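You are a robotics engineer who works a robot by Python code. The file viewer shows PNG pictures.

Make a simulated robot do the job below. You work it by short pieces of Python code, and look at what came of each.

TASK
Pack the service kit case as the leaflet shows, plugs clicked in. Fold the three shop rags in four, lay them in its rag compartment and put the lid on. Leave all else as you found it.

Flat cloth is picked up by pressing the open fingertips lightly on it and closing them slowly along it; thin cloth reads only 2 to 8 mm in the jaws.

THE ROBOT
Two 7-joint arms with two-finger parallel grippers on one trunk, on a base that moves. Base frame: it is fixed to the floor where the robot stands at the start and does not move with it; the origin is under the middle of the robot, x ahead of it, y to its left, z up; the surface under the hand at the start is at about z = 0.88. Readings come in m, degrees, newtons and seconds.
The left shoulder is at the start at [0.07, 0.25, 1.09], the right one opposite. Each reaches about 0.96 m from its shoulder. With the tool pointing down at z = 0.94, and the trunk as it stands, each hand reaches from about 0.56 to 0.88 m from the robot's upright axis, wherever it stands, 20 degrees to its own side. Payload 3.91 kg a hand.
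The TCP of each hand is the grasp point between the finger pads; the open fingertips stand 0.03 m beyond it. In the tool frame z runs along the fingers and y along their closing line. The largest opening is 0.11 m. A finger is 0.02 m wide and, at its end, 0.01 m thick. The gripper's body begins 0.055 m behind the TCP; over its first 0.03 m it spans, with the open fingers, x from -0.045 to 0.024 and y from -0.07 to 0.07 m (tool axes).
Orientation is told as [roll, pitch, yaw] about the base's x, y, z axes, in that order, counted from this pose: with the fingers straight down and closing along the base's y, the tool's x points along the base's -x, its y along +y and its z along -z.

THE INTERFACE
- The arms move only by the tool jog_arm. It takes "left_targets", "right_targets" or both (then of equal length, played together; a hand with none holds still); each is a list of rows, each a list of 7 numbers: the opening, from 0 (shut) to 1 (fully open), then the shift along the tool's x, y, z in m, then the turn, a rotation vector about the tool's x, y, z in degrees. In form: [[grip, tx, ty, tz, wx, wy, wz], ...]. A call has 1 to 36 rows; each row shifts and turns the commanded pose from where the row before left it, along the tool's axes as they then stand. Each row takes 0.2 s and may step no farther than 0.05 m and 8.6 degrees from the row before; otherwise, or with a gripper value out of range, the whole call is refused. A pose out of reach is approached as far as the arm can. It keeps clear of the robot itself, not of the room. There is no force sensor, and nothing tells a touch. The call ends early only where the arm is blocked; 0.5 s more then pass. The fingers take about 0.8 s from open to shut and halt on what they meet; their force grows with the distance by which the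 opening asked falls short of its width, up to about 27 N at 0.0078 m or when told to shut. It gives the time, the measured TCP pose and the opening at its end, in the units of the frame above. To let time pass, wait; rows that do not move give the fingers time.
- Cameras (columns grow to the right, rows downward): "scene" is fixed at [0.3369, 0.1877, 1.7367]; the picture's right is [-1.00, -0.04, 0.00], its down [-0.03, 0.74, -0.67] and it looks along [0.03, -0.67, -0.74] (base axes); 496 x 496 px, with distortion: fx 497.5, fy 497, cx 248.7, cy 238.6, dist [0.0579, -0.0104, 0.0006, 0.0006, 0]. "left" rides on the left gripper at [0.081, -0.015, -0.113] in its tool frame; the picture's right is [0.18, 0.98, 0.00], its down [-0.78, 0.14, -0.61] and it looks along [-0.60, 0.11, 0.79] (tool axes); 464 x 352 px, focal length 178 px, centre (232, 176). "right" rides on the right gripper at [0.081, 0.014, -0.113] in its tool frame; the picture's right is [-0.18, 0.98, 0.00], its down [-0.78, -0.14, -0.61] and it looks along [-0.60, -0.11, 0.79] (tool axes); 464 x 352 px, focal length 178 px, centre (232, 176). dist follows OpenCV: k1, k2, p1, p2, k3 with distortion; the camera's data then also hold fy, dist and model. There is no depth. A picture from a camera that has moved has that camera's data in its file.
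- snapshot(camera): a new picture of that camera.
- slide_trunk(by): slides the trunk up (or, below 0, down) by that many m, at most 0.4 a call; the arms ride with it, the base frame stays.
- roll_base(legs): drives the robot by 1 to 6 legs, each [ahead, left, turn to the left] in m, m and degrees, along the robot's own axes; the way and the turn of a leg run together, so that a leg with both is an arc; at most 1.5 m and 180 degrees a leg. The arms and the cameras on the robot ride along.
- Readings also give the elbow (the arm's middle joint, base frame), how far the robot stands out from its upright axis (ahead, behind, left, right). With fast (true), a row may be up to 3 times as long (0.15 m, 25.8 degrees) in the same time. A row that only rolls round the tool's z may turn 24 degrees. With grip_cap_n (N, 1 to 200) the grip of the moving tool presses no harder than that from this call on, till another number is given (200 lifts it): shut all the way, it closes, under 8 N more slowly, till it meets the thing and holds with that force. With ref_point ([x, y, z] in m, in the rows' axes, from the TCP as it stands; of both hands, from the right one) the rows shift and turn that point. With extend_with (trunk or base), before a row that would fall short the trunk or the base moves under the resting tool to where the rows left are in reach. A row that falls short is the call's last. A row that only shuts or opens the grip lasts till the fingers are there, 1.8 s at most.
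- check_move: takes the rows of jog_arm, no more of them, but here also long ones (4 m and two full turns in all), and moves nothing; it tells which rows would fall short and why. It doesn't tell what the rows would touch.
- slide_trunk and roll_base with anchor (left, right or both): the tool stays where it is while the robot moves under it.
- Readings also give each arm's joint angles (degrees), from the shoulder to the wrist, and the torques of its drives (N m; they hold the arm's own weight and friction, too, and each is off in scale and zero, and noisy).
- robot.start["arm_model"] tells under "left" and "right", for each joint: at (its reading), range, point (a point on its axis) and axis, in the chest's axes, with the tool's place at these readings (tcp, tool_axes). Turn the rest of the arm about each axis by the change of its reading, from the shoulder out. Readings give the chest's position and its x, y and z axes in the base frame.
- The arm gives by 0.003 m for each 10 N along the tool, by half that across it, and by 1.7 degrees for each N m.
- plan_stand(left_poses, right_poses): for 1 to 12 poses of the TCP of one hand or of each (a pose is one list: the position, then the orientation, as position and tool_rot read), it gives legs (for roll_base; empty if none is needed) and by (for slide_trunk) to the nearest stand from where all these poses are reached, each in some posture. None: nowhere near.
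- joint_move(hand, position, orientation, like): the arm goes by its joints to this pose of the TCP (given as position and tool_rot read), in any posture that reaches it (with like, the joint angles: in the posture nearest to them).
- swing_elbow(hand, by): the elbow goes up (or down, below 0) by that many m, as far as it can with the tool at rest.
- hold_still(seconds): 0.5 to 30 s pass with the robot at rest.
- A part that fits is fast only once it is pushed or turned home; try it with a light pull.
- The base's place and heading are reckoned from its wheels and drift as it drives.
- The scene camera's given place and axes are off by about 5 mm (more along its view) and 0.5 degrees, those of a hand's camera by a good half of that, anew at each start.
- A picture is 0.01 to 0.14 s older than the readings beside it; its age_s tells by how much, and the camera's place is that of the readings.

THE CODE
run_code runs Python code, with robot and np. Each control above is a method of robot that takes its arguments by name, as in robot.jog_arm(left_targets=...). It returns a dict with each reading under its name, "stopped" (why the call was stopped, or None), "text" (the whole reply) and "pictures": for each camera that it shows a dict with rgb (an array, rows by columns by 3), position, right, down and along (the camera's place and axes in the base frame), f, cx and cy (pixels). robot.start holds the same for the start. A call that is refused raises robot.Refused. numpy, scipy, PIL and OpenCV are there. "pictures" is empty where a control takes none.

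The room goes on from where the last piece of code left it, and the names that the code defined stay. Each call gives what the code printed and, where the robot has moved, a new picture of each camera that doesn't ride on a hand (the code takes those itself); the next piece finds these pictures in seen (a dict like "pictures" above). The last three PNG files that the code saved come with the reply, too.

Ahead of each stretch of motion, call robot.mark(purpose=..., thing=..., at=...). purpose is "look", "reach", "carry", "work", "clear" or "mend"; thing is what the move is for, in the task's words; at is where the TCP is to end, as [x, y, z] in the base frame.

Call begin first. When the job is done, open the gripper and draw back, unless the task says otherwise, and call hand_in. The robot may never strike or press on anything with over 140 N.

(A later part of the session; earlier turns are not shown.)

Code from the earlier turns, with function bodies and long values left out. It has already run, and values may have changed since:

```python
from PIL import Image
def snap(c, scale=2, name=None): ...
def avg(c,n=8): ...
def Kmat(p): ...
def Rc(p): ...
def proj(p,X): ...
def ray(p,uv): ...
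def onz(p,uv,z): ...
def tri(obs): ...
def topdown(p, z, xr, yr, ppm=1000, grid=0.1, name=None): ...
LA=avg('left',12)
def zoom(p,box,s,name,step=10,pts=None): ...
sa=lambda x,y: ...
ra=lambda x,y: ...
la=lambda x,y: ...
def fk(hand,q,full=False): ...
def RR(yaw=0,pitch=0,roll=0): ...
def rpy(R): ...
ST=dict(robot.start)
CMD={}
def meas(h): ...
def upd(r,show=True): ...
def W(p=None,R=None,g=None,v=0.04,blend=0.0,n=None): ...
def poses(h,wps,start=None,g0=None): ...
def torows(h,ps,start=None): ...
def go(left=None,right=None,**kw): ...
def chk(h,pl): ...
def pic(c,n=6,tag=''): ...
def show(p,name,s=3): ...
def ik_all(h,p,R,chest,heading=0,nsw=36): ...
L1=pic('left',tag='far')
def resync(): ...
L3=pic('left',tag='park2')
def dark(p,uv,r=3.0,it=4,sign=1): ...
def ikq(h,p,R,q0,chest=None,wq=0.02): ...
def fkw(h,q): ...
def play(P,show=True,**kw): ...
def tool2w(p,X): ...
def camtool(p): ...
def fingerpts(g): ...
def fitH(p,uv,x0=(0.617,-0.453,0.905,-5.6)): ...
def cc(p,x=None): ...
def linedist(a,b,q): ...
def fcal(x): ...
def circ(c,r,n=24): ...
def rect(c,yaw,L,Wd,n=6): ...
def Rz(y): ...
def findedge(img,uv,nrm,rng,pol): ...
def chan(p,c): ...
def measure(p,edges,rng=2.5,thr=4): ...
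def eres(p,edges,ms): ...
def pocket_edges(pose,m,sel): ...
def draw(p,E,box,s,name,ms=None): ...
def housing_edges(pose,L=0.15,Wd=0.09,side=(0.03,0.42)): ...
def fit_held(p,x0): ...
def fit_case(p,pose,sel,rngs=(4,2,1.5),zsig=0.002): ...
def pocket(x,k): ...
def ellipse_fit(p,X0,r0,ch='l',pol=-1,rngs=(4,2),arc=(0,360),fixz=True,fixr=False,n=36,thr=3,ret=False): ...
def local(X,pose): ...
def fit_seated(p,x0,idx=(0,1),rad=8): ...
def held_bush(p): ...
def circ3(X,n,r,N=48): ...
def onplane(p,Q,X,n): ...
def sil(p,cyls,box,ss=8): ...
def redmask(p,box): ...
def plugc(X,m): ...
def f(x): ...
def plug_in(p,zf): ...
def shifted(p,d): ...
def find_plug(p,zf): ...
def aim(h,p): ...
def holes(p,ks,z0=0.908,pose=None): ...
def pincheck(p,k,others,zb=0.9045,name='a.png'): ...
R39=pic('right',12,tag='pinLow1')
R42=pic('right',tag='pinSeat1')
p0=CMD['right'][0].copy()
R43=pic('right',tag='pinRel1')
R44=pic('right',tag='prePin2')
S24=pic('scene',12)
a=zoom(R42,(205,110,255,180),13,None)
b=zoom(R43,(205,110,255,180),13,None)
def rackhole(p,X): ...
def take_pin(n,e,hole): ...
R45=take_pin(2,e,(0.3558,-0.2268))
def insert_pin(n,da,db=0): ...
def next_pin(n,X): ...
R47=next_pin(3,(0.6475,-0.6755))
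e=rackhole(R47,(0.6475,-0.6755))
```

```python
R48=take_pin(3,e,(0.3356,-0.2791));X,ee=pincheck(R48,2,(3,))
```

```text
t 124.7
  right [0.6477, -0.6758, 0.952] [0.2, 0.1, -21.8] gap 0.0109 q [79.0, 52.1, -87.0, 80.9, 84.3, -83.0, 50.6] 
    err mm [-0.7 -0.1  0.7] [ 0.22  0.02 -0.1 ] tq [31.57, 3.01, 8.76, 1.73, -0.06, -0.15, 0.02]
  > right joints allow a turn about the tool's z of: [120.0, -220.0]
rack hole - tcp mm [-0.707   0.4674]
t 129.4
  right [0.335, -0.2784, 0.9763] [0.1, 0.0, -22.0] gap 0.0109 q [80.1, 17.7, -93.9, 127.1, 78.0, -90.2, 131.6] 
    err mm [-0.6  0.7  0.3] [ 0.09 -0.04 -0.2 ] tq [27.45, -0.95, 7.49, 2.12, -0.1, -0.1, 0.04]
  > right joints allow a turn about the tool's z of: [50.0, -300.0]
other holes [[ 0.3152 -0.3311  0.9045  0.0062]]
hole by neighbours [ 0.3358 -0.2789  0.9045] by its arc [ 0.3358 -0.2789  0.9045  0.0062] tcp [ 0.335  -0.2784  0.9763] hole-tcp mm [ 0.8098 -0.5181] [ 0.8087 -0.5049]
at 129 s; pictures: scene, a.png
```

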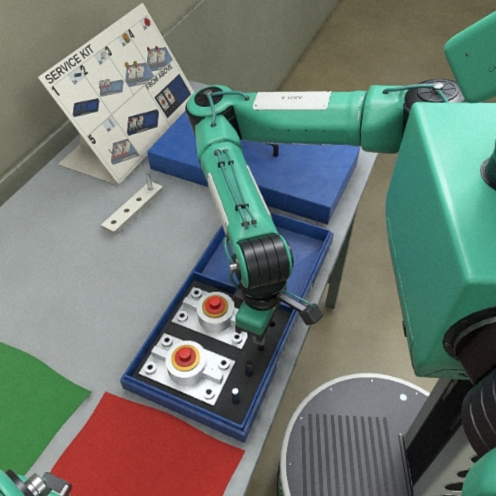

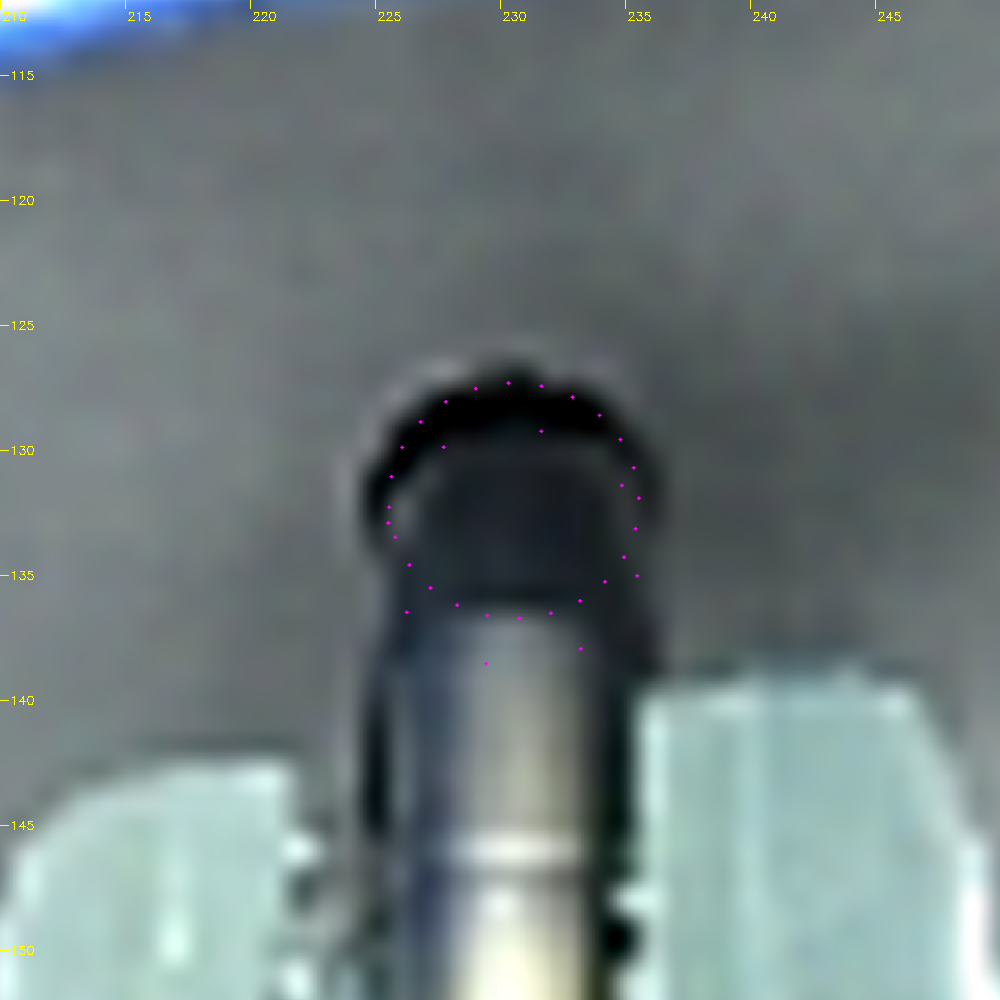

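```python
R49=insert_pin(3,0.0004,-0.0001)
R50=next_pin(4,(0.6262,-0.7153));e=rackhole(R50,(0.6255,-0.7153));zoom(pic('scene',8),(160,300,300,440),8,'c.png')
```

```text
t 130.9
  right [0.3353, -0.2783, 0.965] [0.1, 0.0, -22.0] gap 0.0109 q [79.1, 17.8, -95.0, 126.6, 76.4, -89.6, 131.3] 
    err mm [-0.6  1.   0.8] [ 0.09 -0.04 -0.2 ] tq [28.38, -0.54, 7.73, 2.39, -0.04, -0.02, 0.07]
  > right joints allow a turn about the tool's z of: [40.0, -300.0]
t 131.7
  right [0.3355, -0.2793, 0.953] [0.1, 0.0, -21.9] gap 0.0109 q [78.0, 18.0, -96.1, 126.2, 74.7, -88.9, 130.9] 
    err mm [-0.4  0.   3.3] [ 0.09 -0.04 -0.1 ] tq [25.09, -0.34, 6.21, 2.23, -0.39, 0.12, 0.02]
  > right joints allow a turn about the tool's z of: [50.0, -300.0]
t 136.6
  right [0.6258, -0.7155, 0.9838] [0.1, -0.1, -21.7] gap 0.0298 q [82.9, 58.1, -88.8, 84.4, 86.6, -84.6, 48.2] 
    err mm [-0.4 -0.2  1.8] [ 0.06 -0.13  0.  ] tq [30.05, 2.11, 8.89, 1.91, -0.21, -0.24, 0.0]
  > right joints allow a turn about the tool's z of: [120.0, -220.0]
rack hole [ 0.6254 -0.7146  0.897   0.0068]
at 137 s; pictures: scene, b.png, c.png
```

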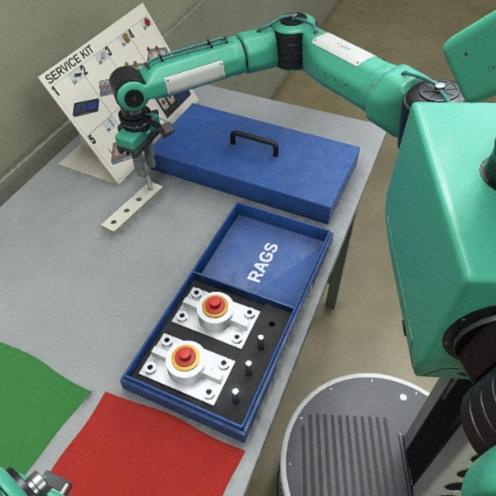

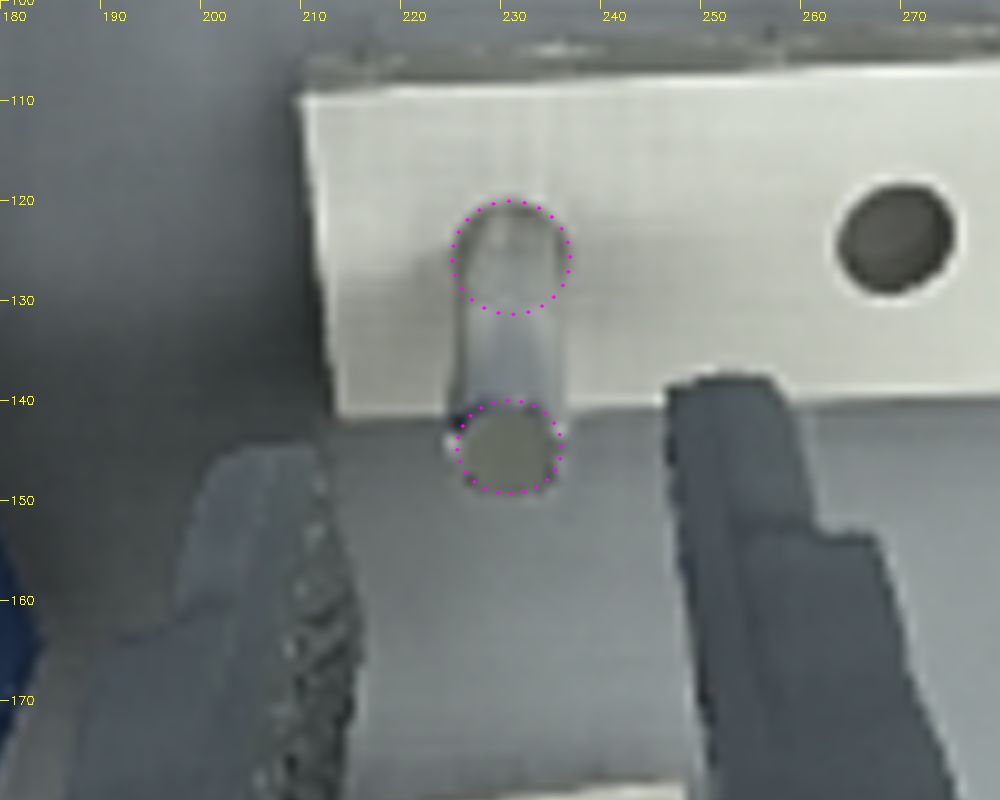

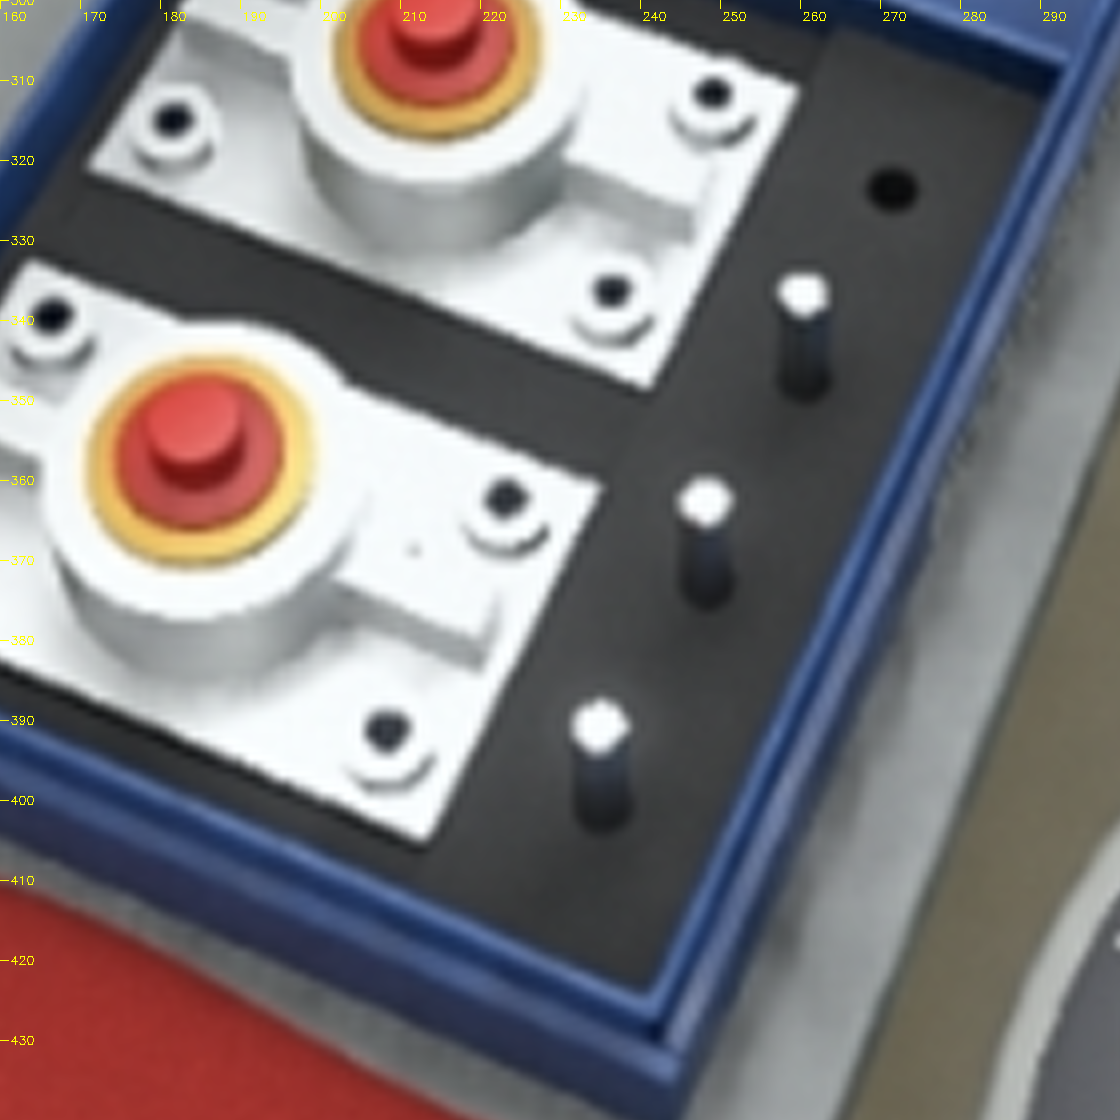

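```python
R51=take_pin(4,e,(0.3155,-0.3315))
c=cc(R51);t=R51['tool'][0]
ee=ellipse_fit(c,np.array([0.3155,-0.3313,0.9045]),0.0062,'l',-1,rngs=(2,1.5,1.0),arc=(95,225),n=20,thr=2,fixr=True);print(ee,(ee[:3]-t)*1000)
g=np.clip((R51['rgb'].astype(float)-10)*4,0,255).astype(np.uint8)
zoom(g,(210,112,250,152),25,'a.png',step=5,pts=proj(c,np.r_[circ((t[0]+.0005,t[1]-.0002,0.9045),0.0055),circ((t[0]+.0005,t[1]-.0002,t[2]-0.067),0.0055,8)]))
```

```text
t 138.1
  right [0.6246, -0.714, 0.9524] [0.1, -0.1, -21.7] gap 0.0109 q [80.0, 57.5, -89.1, 83.7, 85.4, -81.7, 48.2] 
    err mm [-1.   0.4  2.2] [ 0.06 -0.13  0.  ] tq [29.6, 2.35, 8.76, 1.22, -0.06, -0.09, 0.03]
  > right joints allow a turn about the tool's z of: [120.0, -220.0]
rack hole - tcp mm [ 0.8343 -0.495 ]
t 143.3
  right [0.3146, -0.3318, 0.9778] [0.0, -0.1, -21.9] gap 0.0109 q [81.1, 25.4, -95.7, 135.3, 77.4, -89.2, 132.2] 
    err mm [-0.9 -0.3  1.8] [-0.04 -0.09 -0.1 ] tq [26.66, 0.14, 6.94, 3.16, -0.08, 0.02, -0.02]
  > right joints allow a turn about the tool's z of: [40.0, -300.0]
[ 0.3154 -0.3318  0.9045  0.0062] [  0.7524  -0.0091 -73.3   ]
at 143 s; pictures: scene, a.png
```

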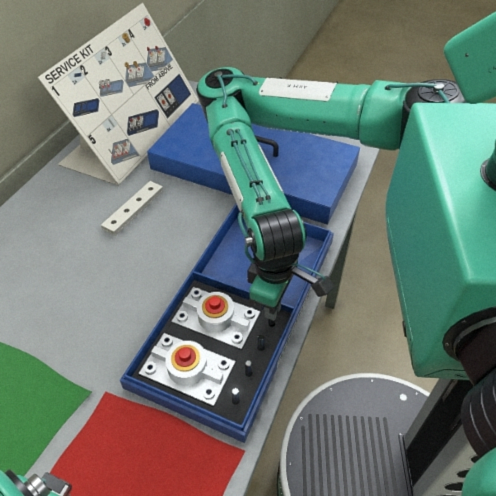

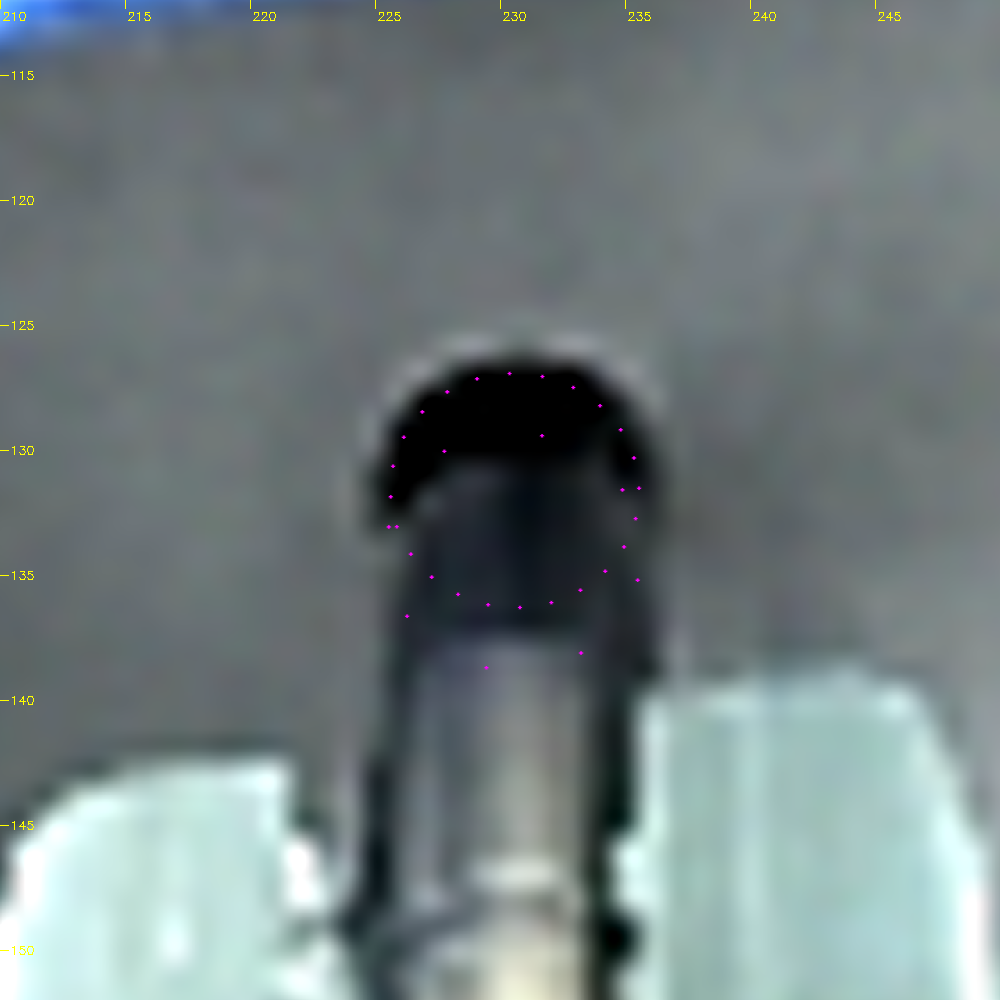

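```python
R52=insert_pin(4,-0.0006,0.0003)
p0=CMD['right'][0].copy()
robot.mark(purpose='clear',thing='pin 4',at=[p0[0],p0[1],1.03])
go(right=[W(p0+[0,0,0.004],g=0.27,n=2)],show=False)
R53=pic('right',tag='pinRel4')
zoom(np.clip(R53['rgb']*1.5,0,255).astype(np.uint8),(100,40,464,220),4,'a.png')
cL=[(L1,'far'),(L3,'park2')]
topdown(L3,0.882,(0.35,1.1),(-0.4,0.5),1500,grid=0.05,name='b.png')
topdown(LA,0.882,(0.35,1.1),(-0.4,0.5),1500,grid=0.05,name='c.png')
```

```text
t 144.5
  right [0.3134, -0.3304, 0.9704] [0.0, -0.1, -21.8] gap 0.0112 q [80.3, 25.3, -96.4, 134.9, 76.2, -88.8, 132.0] 
    err mm [-1.7  0.6  7.7] [-0.04 -0.09  0.  ] tq [20.56, 1.35, 2.7, 0.16, -0.96, -0.25, 0.02]
  > right joints allow a turn about the tool's z of: [40.0, -310.0]
Traceback (most recent call last):
  File "code67", line 2, in <module>
    R52=insert_pin(4,-0.0006,0.0003)
  File "code63", line 5, in insert_pin
    assert (meas('right')[0]-CMD['right'][0])[2]<0.002, 'pin meets resistance'
           ^^^^^^^^^^^^^^^^^^^^^^^^^^^^^^^^^^^^^^^^^^^
AssertionError: pin meets resistance
at 145 s; pictures: scene
```

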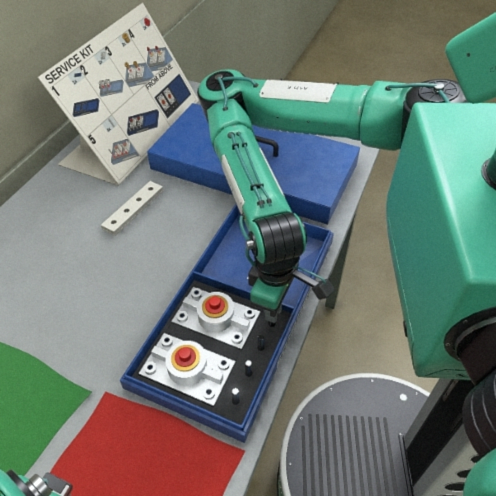

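```python
Rj=pic('right',12,tag='pinJam4')
robot.mark(purpose='mend',thing='pin 4',at=[0.3142,-0.3314,0.974])
go(right=[W(CMD['right'][0]+[0.0003,-0.0005,0.0097],v=0.005)])
R52=pic('right',12,tag='pinLow4b');ims=[]
for p in(Rj,R52):
    c=cc(p);t=p['tool'][0]
    ee=ellipse_fit(c,np.array([0.3155,-0.3313,0.9045]),0.0062,'l',-1,rngs=(2,1.5,1.0),arc=(95,225),n=20,thr=2,fixr=True);print(ee,(ee[:3]-t)@Rz(-21.6)*1000)
    g=np.clip((p['rgb'].astype(float)-5)*4,0,255).astype(np.uint8)
    ims.append(zoom(g,(217,120,243,172),25,None,step=5,pts=proj(c,np.r_[circ((t[0]+.0005,t[1]-.0002,t[2]-0.066),0.0055,16)])))
Image.fromarray(np.hstack(ims)).save('a.png')
```

```text
t 145.4
  right [0.3149, -0.332, 0.974] [0.0, -0.1, -21.9] gap 0.0109 q [80.6, 25.5, -95.9, 135.2, 76.7, -89.1, 132.0] 
    err mm [-0.5 -0.5  1.6] [-0.04 -0.09 -0.1 ] tq [26.54, -0.11, 6.78, 2.67, -0.18, -0.04, -0.03]
  > right joints allow a turn about the tool's z of: [40.0, -300.0]
[ 0.3151 -0.3311  0.9045  0.0062] [  1.7984  -0.0453 -65.9   ]
[ 0.3152 -0.3314  0.9045  0.0062] [  0.0586   0.6506 -69.5   ]
at 145 s; pictures: scene, a.png
```

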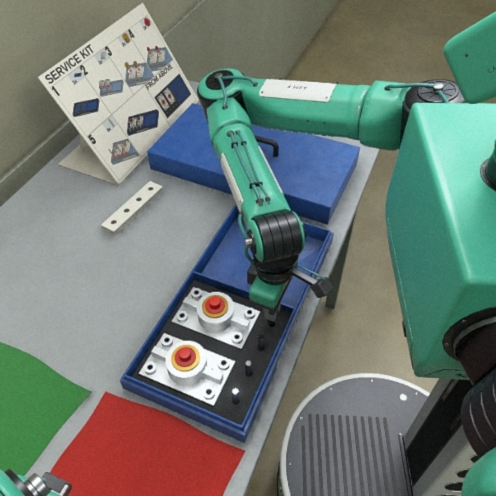

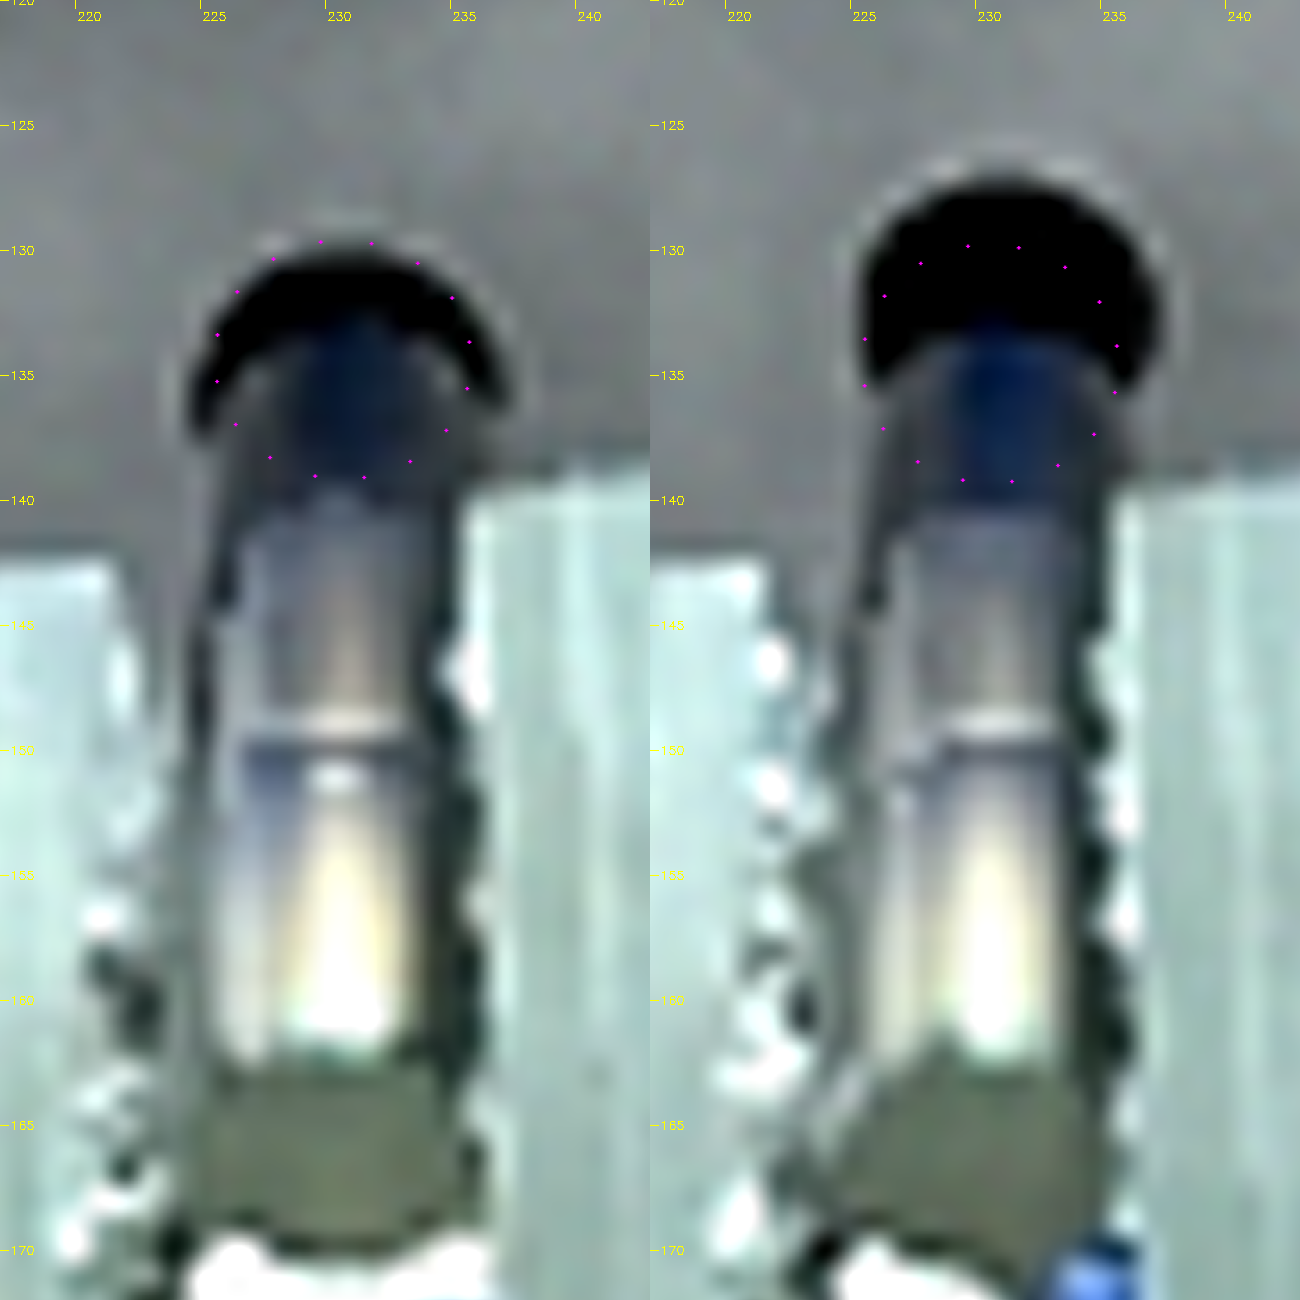

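```python
go(right=[W(CMD['right'][0]+Rz(-21.6)@np.array([-0.0037,0.0001,-0.0012]),v=0.002)])
R53=pic('right',12,tag='pinLow4c');ims=[]
for p in(R39,R53):
    c=cc(p);t=p['tool'][0]
    if p is R53:
        ee=ellipse_fit(c,np.array([0.3155,-0.3313,0.9045]),0.0062,'l',-1,rngs=(2,1.5,1.0),arc=(95,225),n=20,thr=2,fixr=True);print(ee,(ee[:3]-t)@Rz(-21.6)*1000)
    g=np.clip((p['rgb'].astype(float)-5)*4,0,255).astype(np.uint8)
    ims.append(zoom(g,(217,120,243,172),25,None,step=5))
Image.fromarray(np.hstack(ims)).save('a.png')
```

```text
t 146.0
  right [0.311, -0.3303, 0.973] [0.0, -0.1, -21.9] gap 0.0109 q [80.4, 25.0, -96.1, 135.4, 76.5, -89.2, 132.8] 
    err mm [-0.9 -0.3  1.8] [-0.04 -0.09 -0.1 ] tq [26.01, 0.25, 7.25, 2.5, -0.12, -0.03, 0.06]
  > right joints allow a turn about the tool's z of: [40.0, -310.0]
[ 0.3146 -0.3312  0.9045  0.0062] [  3.7277   0.489  -68.5   ]
at 146 s; pictures: scene, a.png
```

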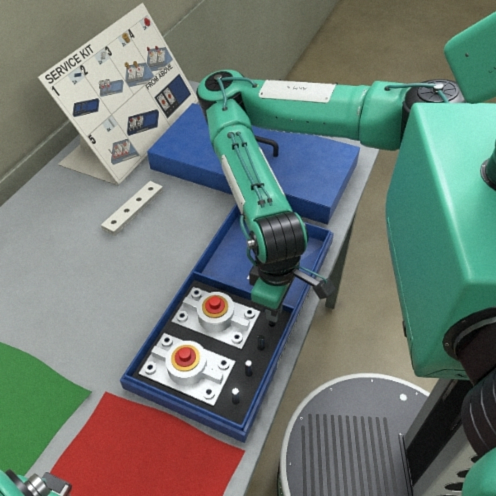

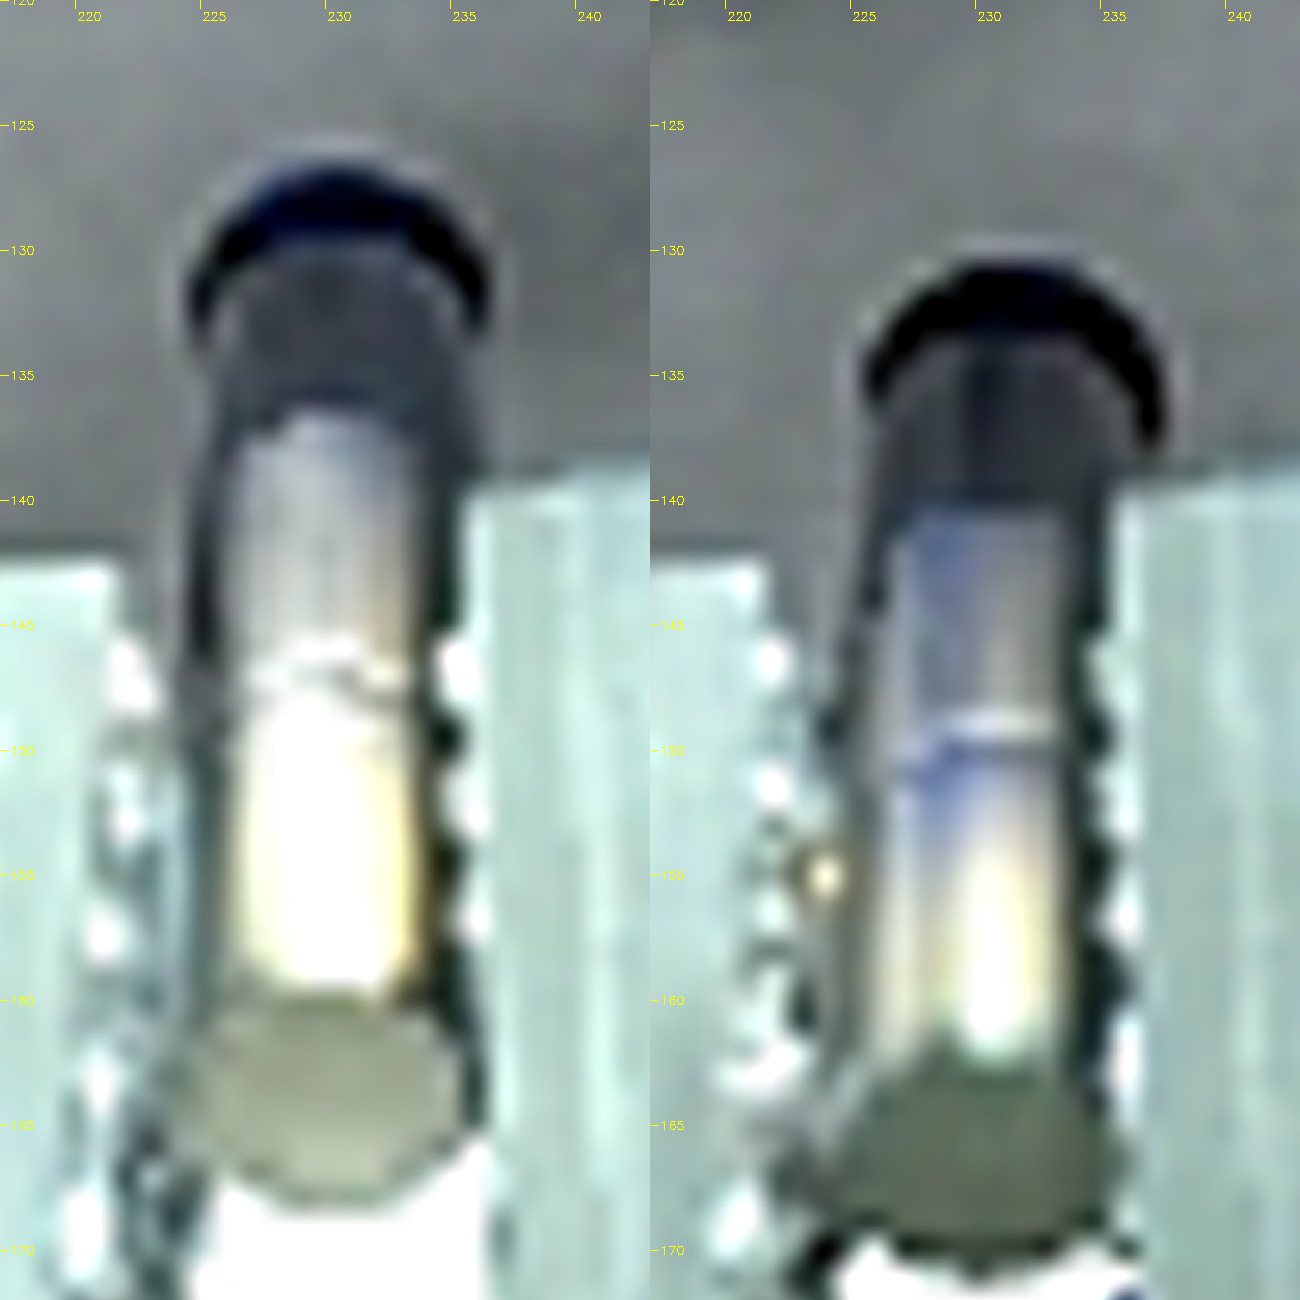

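```python
p0=CMD['right'][0]+Rz(-21.6)@np.array([0,0.0002,0])
go(right=[W(p0,RR(-21.8,1.2),n=2)])
R54=pic('right',12,tag='pinLow4d')
c=cc(R54);t=R54['tool'][0]
ee=ellipse_fit(c,np.array([0.315,-0.3313,0.9045]),0.0062,'l',-1,rngs=(2,1.5,1.0),arc=(95,225),n=20,thr=2,fixr=True);print(ee,(ee[:3]-t)@Rz(-21.6)*1000)
Image.fromarray(np.hstack([zoom(np.clip((p['rgb'].astype(float)-5)*4,0,255).astype(np.uint8),(217,120,243,152),25,None,step=5) for p in(R53,R54)])).save('a.png')
```

```text
t 146.7
  right [0.311, -0.3308, 0.9735] [0.2, 1.1, -21.8] gap 0.0109 q [80.2, 25.7, -95.6, 135.3, 77.2, -88.5, 131.8] 
    err mm [-1.  -0.9  2.3] [ 0.15 -0.17 -0.  ] tq [26.11, 0.66, 7.26, 2.06, 0.07, 0.01, 0.05]
  > right joints allow a turn about the tool's z of: [40.0, -300.0]
[ 0.3152 -0.3314  0.9045  0.0062] [  4.1542   1.011  -69.    ]
at 147 s; pictures: scene, a.png
```

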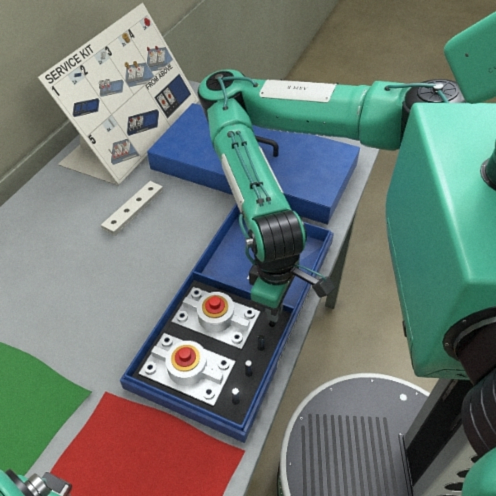

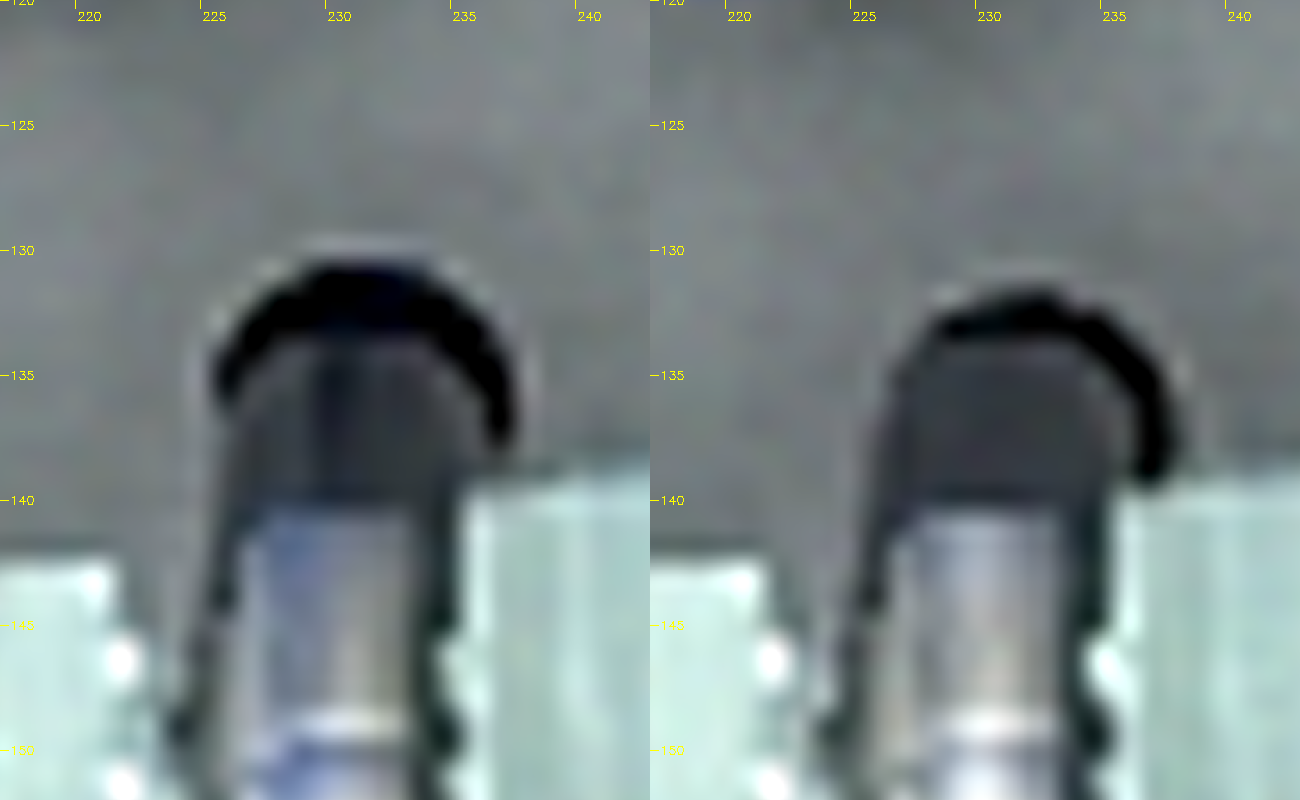

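```python
p0=CMD['right'][0]+Rz(-21.6)@np.array([0,0.0007,0]);z0=meas('right')[0][2]
go(right=[W(p0,n=1),W(p0+[0,0,0.967-z0],v=0.0025)])
R55=pic('right',12,tag='pinIn4')
if (meas('right')[0]-CMD['right'][0])[2]<0.0032:
    go(right=[W(p0+[0,0,0.950-z0],v=0.005)])
R56=pic('right',12,tag='pinIn4b')
Image.fromarray(np.hstack([zoom(np.clip((p['rgb'].astype(float)-5)*4,0,255).astype(np.uint8),(217,120,243,172),20,None,step=5) for p in(R55,R56)])).save('a.png')
```

```text
t 147.8
  right [0.3117, -0.3302, 0.9666] [0.1, 0.8, -21.9] gap 0.0109 q [79.6, 25.4, -96.4, 134.9, 76.0, -88.4, 132.0] 
    err mm [-0.6 -1.   1.9] [-0.06 -0.41 -0.1 ] tq [24.91, -0.76, 6.81, 3.01, 0.29, 0.83, 0.01]
  > right joints allow a turn about the tool's z of: [40.0, -300.0]
t 148.9
  right [0.3121, -0.33, 0.9498] [0.2, 0.8, -21.9] gap 0.0109 q [77.9, 25.5, -98.0, 134.2, 73.3, -87.7, 131.6] 
    err mm [-0.2 -0.8  2.1] [ 0.04 -0.45 -0.1 ] tq [24.62, -0.81, 7.12, 3.42, 0.46, 1.13, -0.03]
  > right joints allow a turn about the tool's z of: [40.0, -310.0]
at 149 s; pictures: scene, a.png
```

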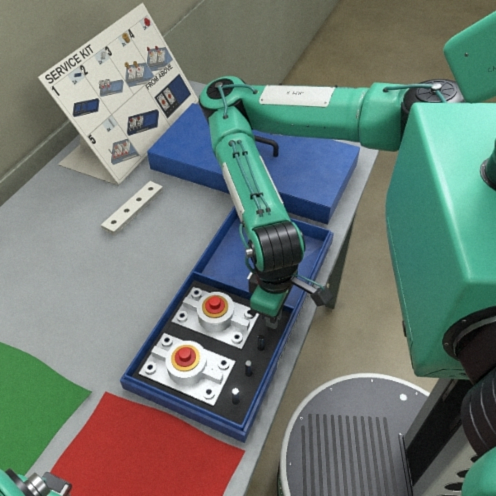

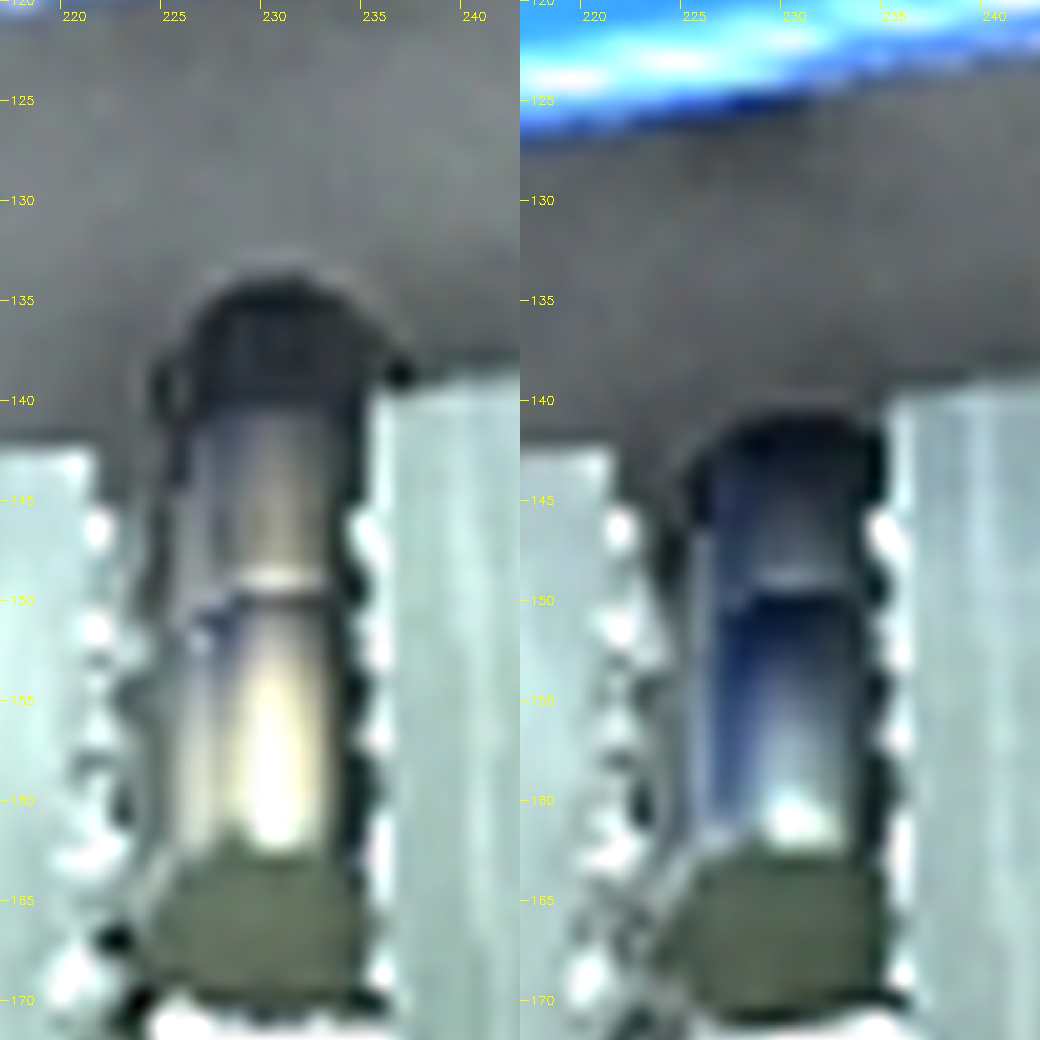

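```python
p0=CMD['right'][0].copy()
robot.mark(purpose='clear',thing='pin 4',at=[p0[0],p0[1],1.02])
go(right=[W(p0+[0,0,0.003],g=0.27,n=2),W((p0[0]+0.002,p0[1],0.995),RR(-21.8),v=0.025,blend=0.01),W((0.345,-0.33,1.02),RR(-10),0.35,v=0.03)])
R57=pic('right',tag='afterPins');S25=pic('scene',12)
TY=-20.0
def uv2(u,v,z=0.0): return Rz(TY)@np.array([u,v,z])
def touv(X): return np.asarray(X)@Rz(TY)
def topuv(p,z,ur,vr,ppm=1500,grid=0.05,name=None):
    q=dict(p);q['position']=touv(p['position'])
    for k in('right','down','along'): q[k]=touv(p[k])
    return topdown(q,z,ur,vr,ppm,grid,name)
topuv(L3,0.882,(0.3,1.05),(-0.1,0.65),1500,name='a.png');topuv(S25,0.884,(0.3,0.75),(-0.6,0.2),1700,name='b.png')
show(R57,'c.png')
```

```text
t 150.7
  right [0.3437, -0.3303, 1.022] [0.0, -0.1, -9.9] gap 0.0387 q [86.1, 26.4, -91.0, 132.4, 85.3, -90.3, 115.9] 
    err mm [-1.3 -0.3  2. ] [-0.02 -0.1   0.1 ] tq [27.28, 0.74, 7.2, 1.16, -0.14, 0.04, -0.02]
  > right joints allow a turn about the tool's z of: [60.0, -280.0]
at 151 s; pictures: scene, a.png, b.png, c.png
```

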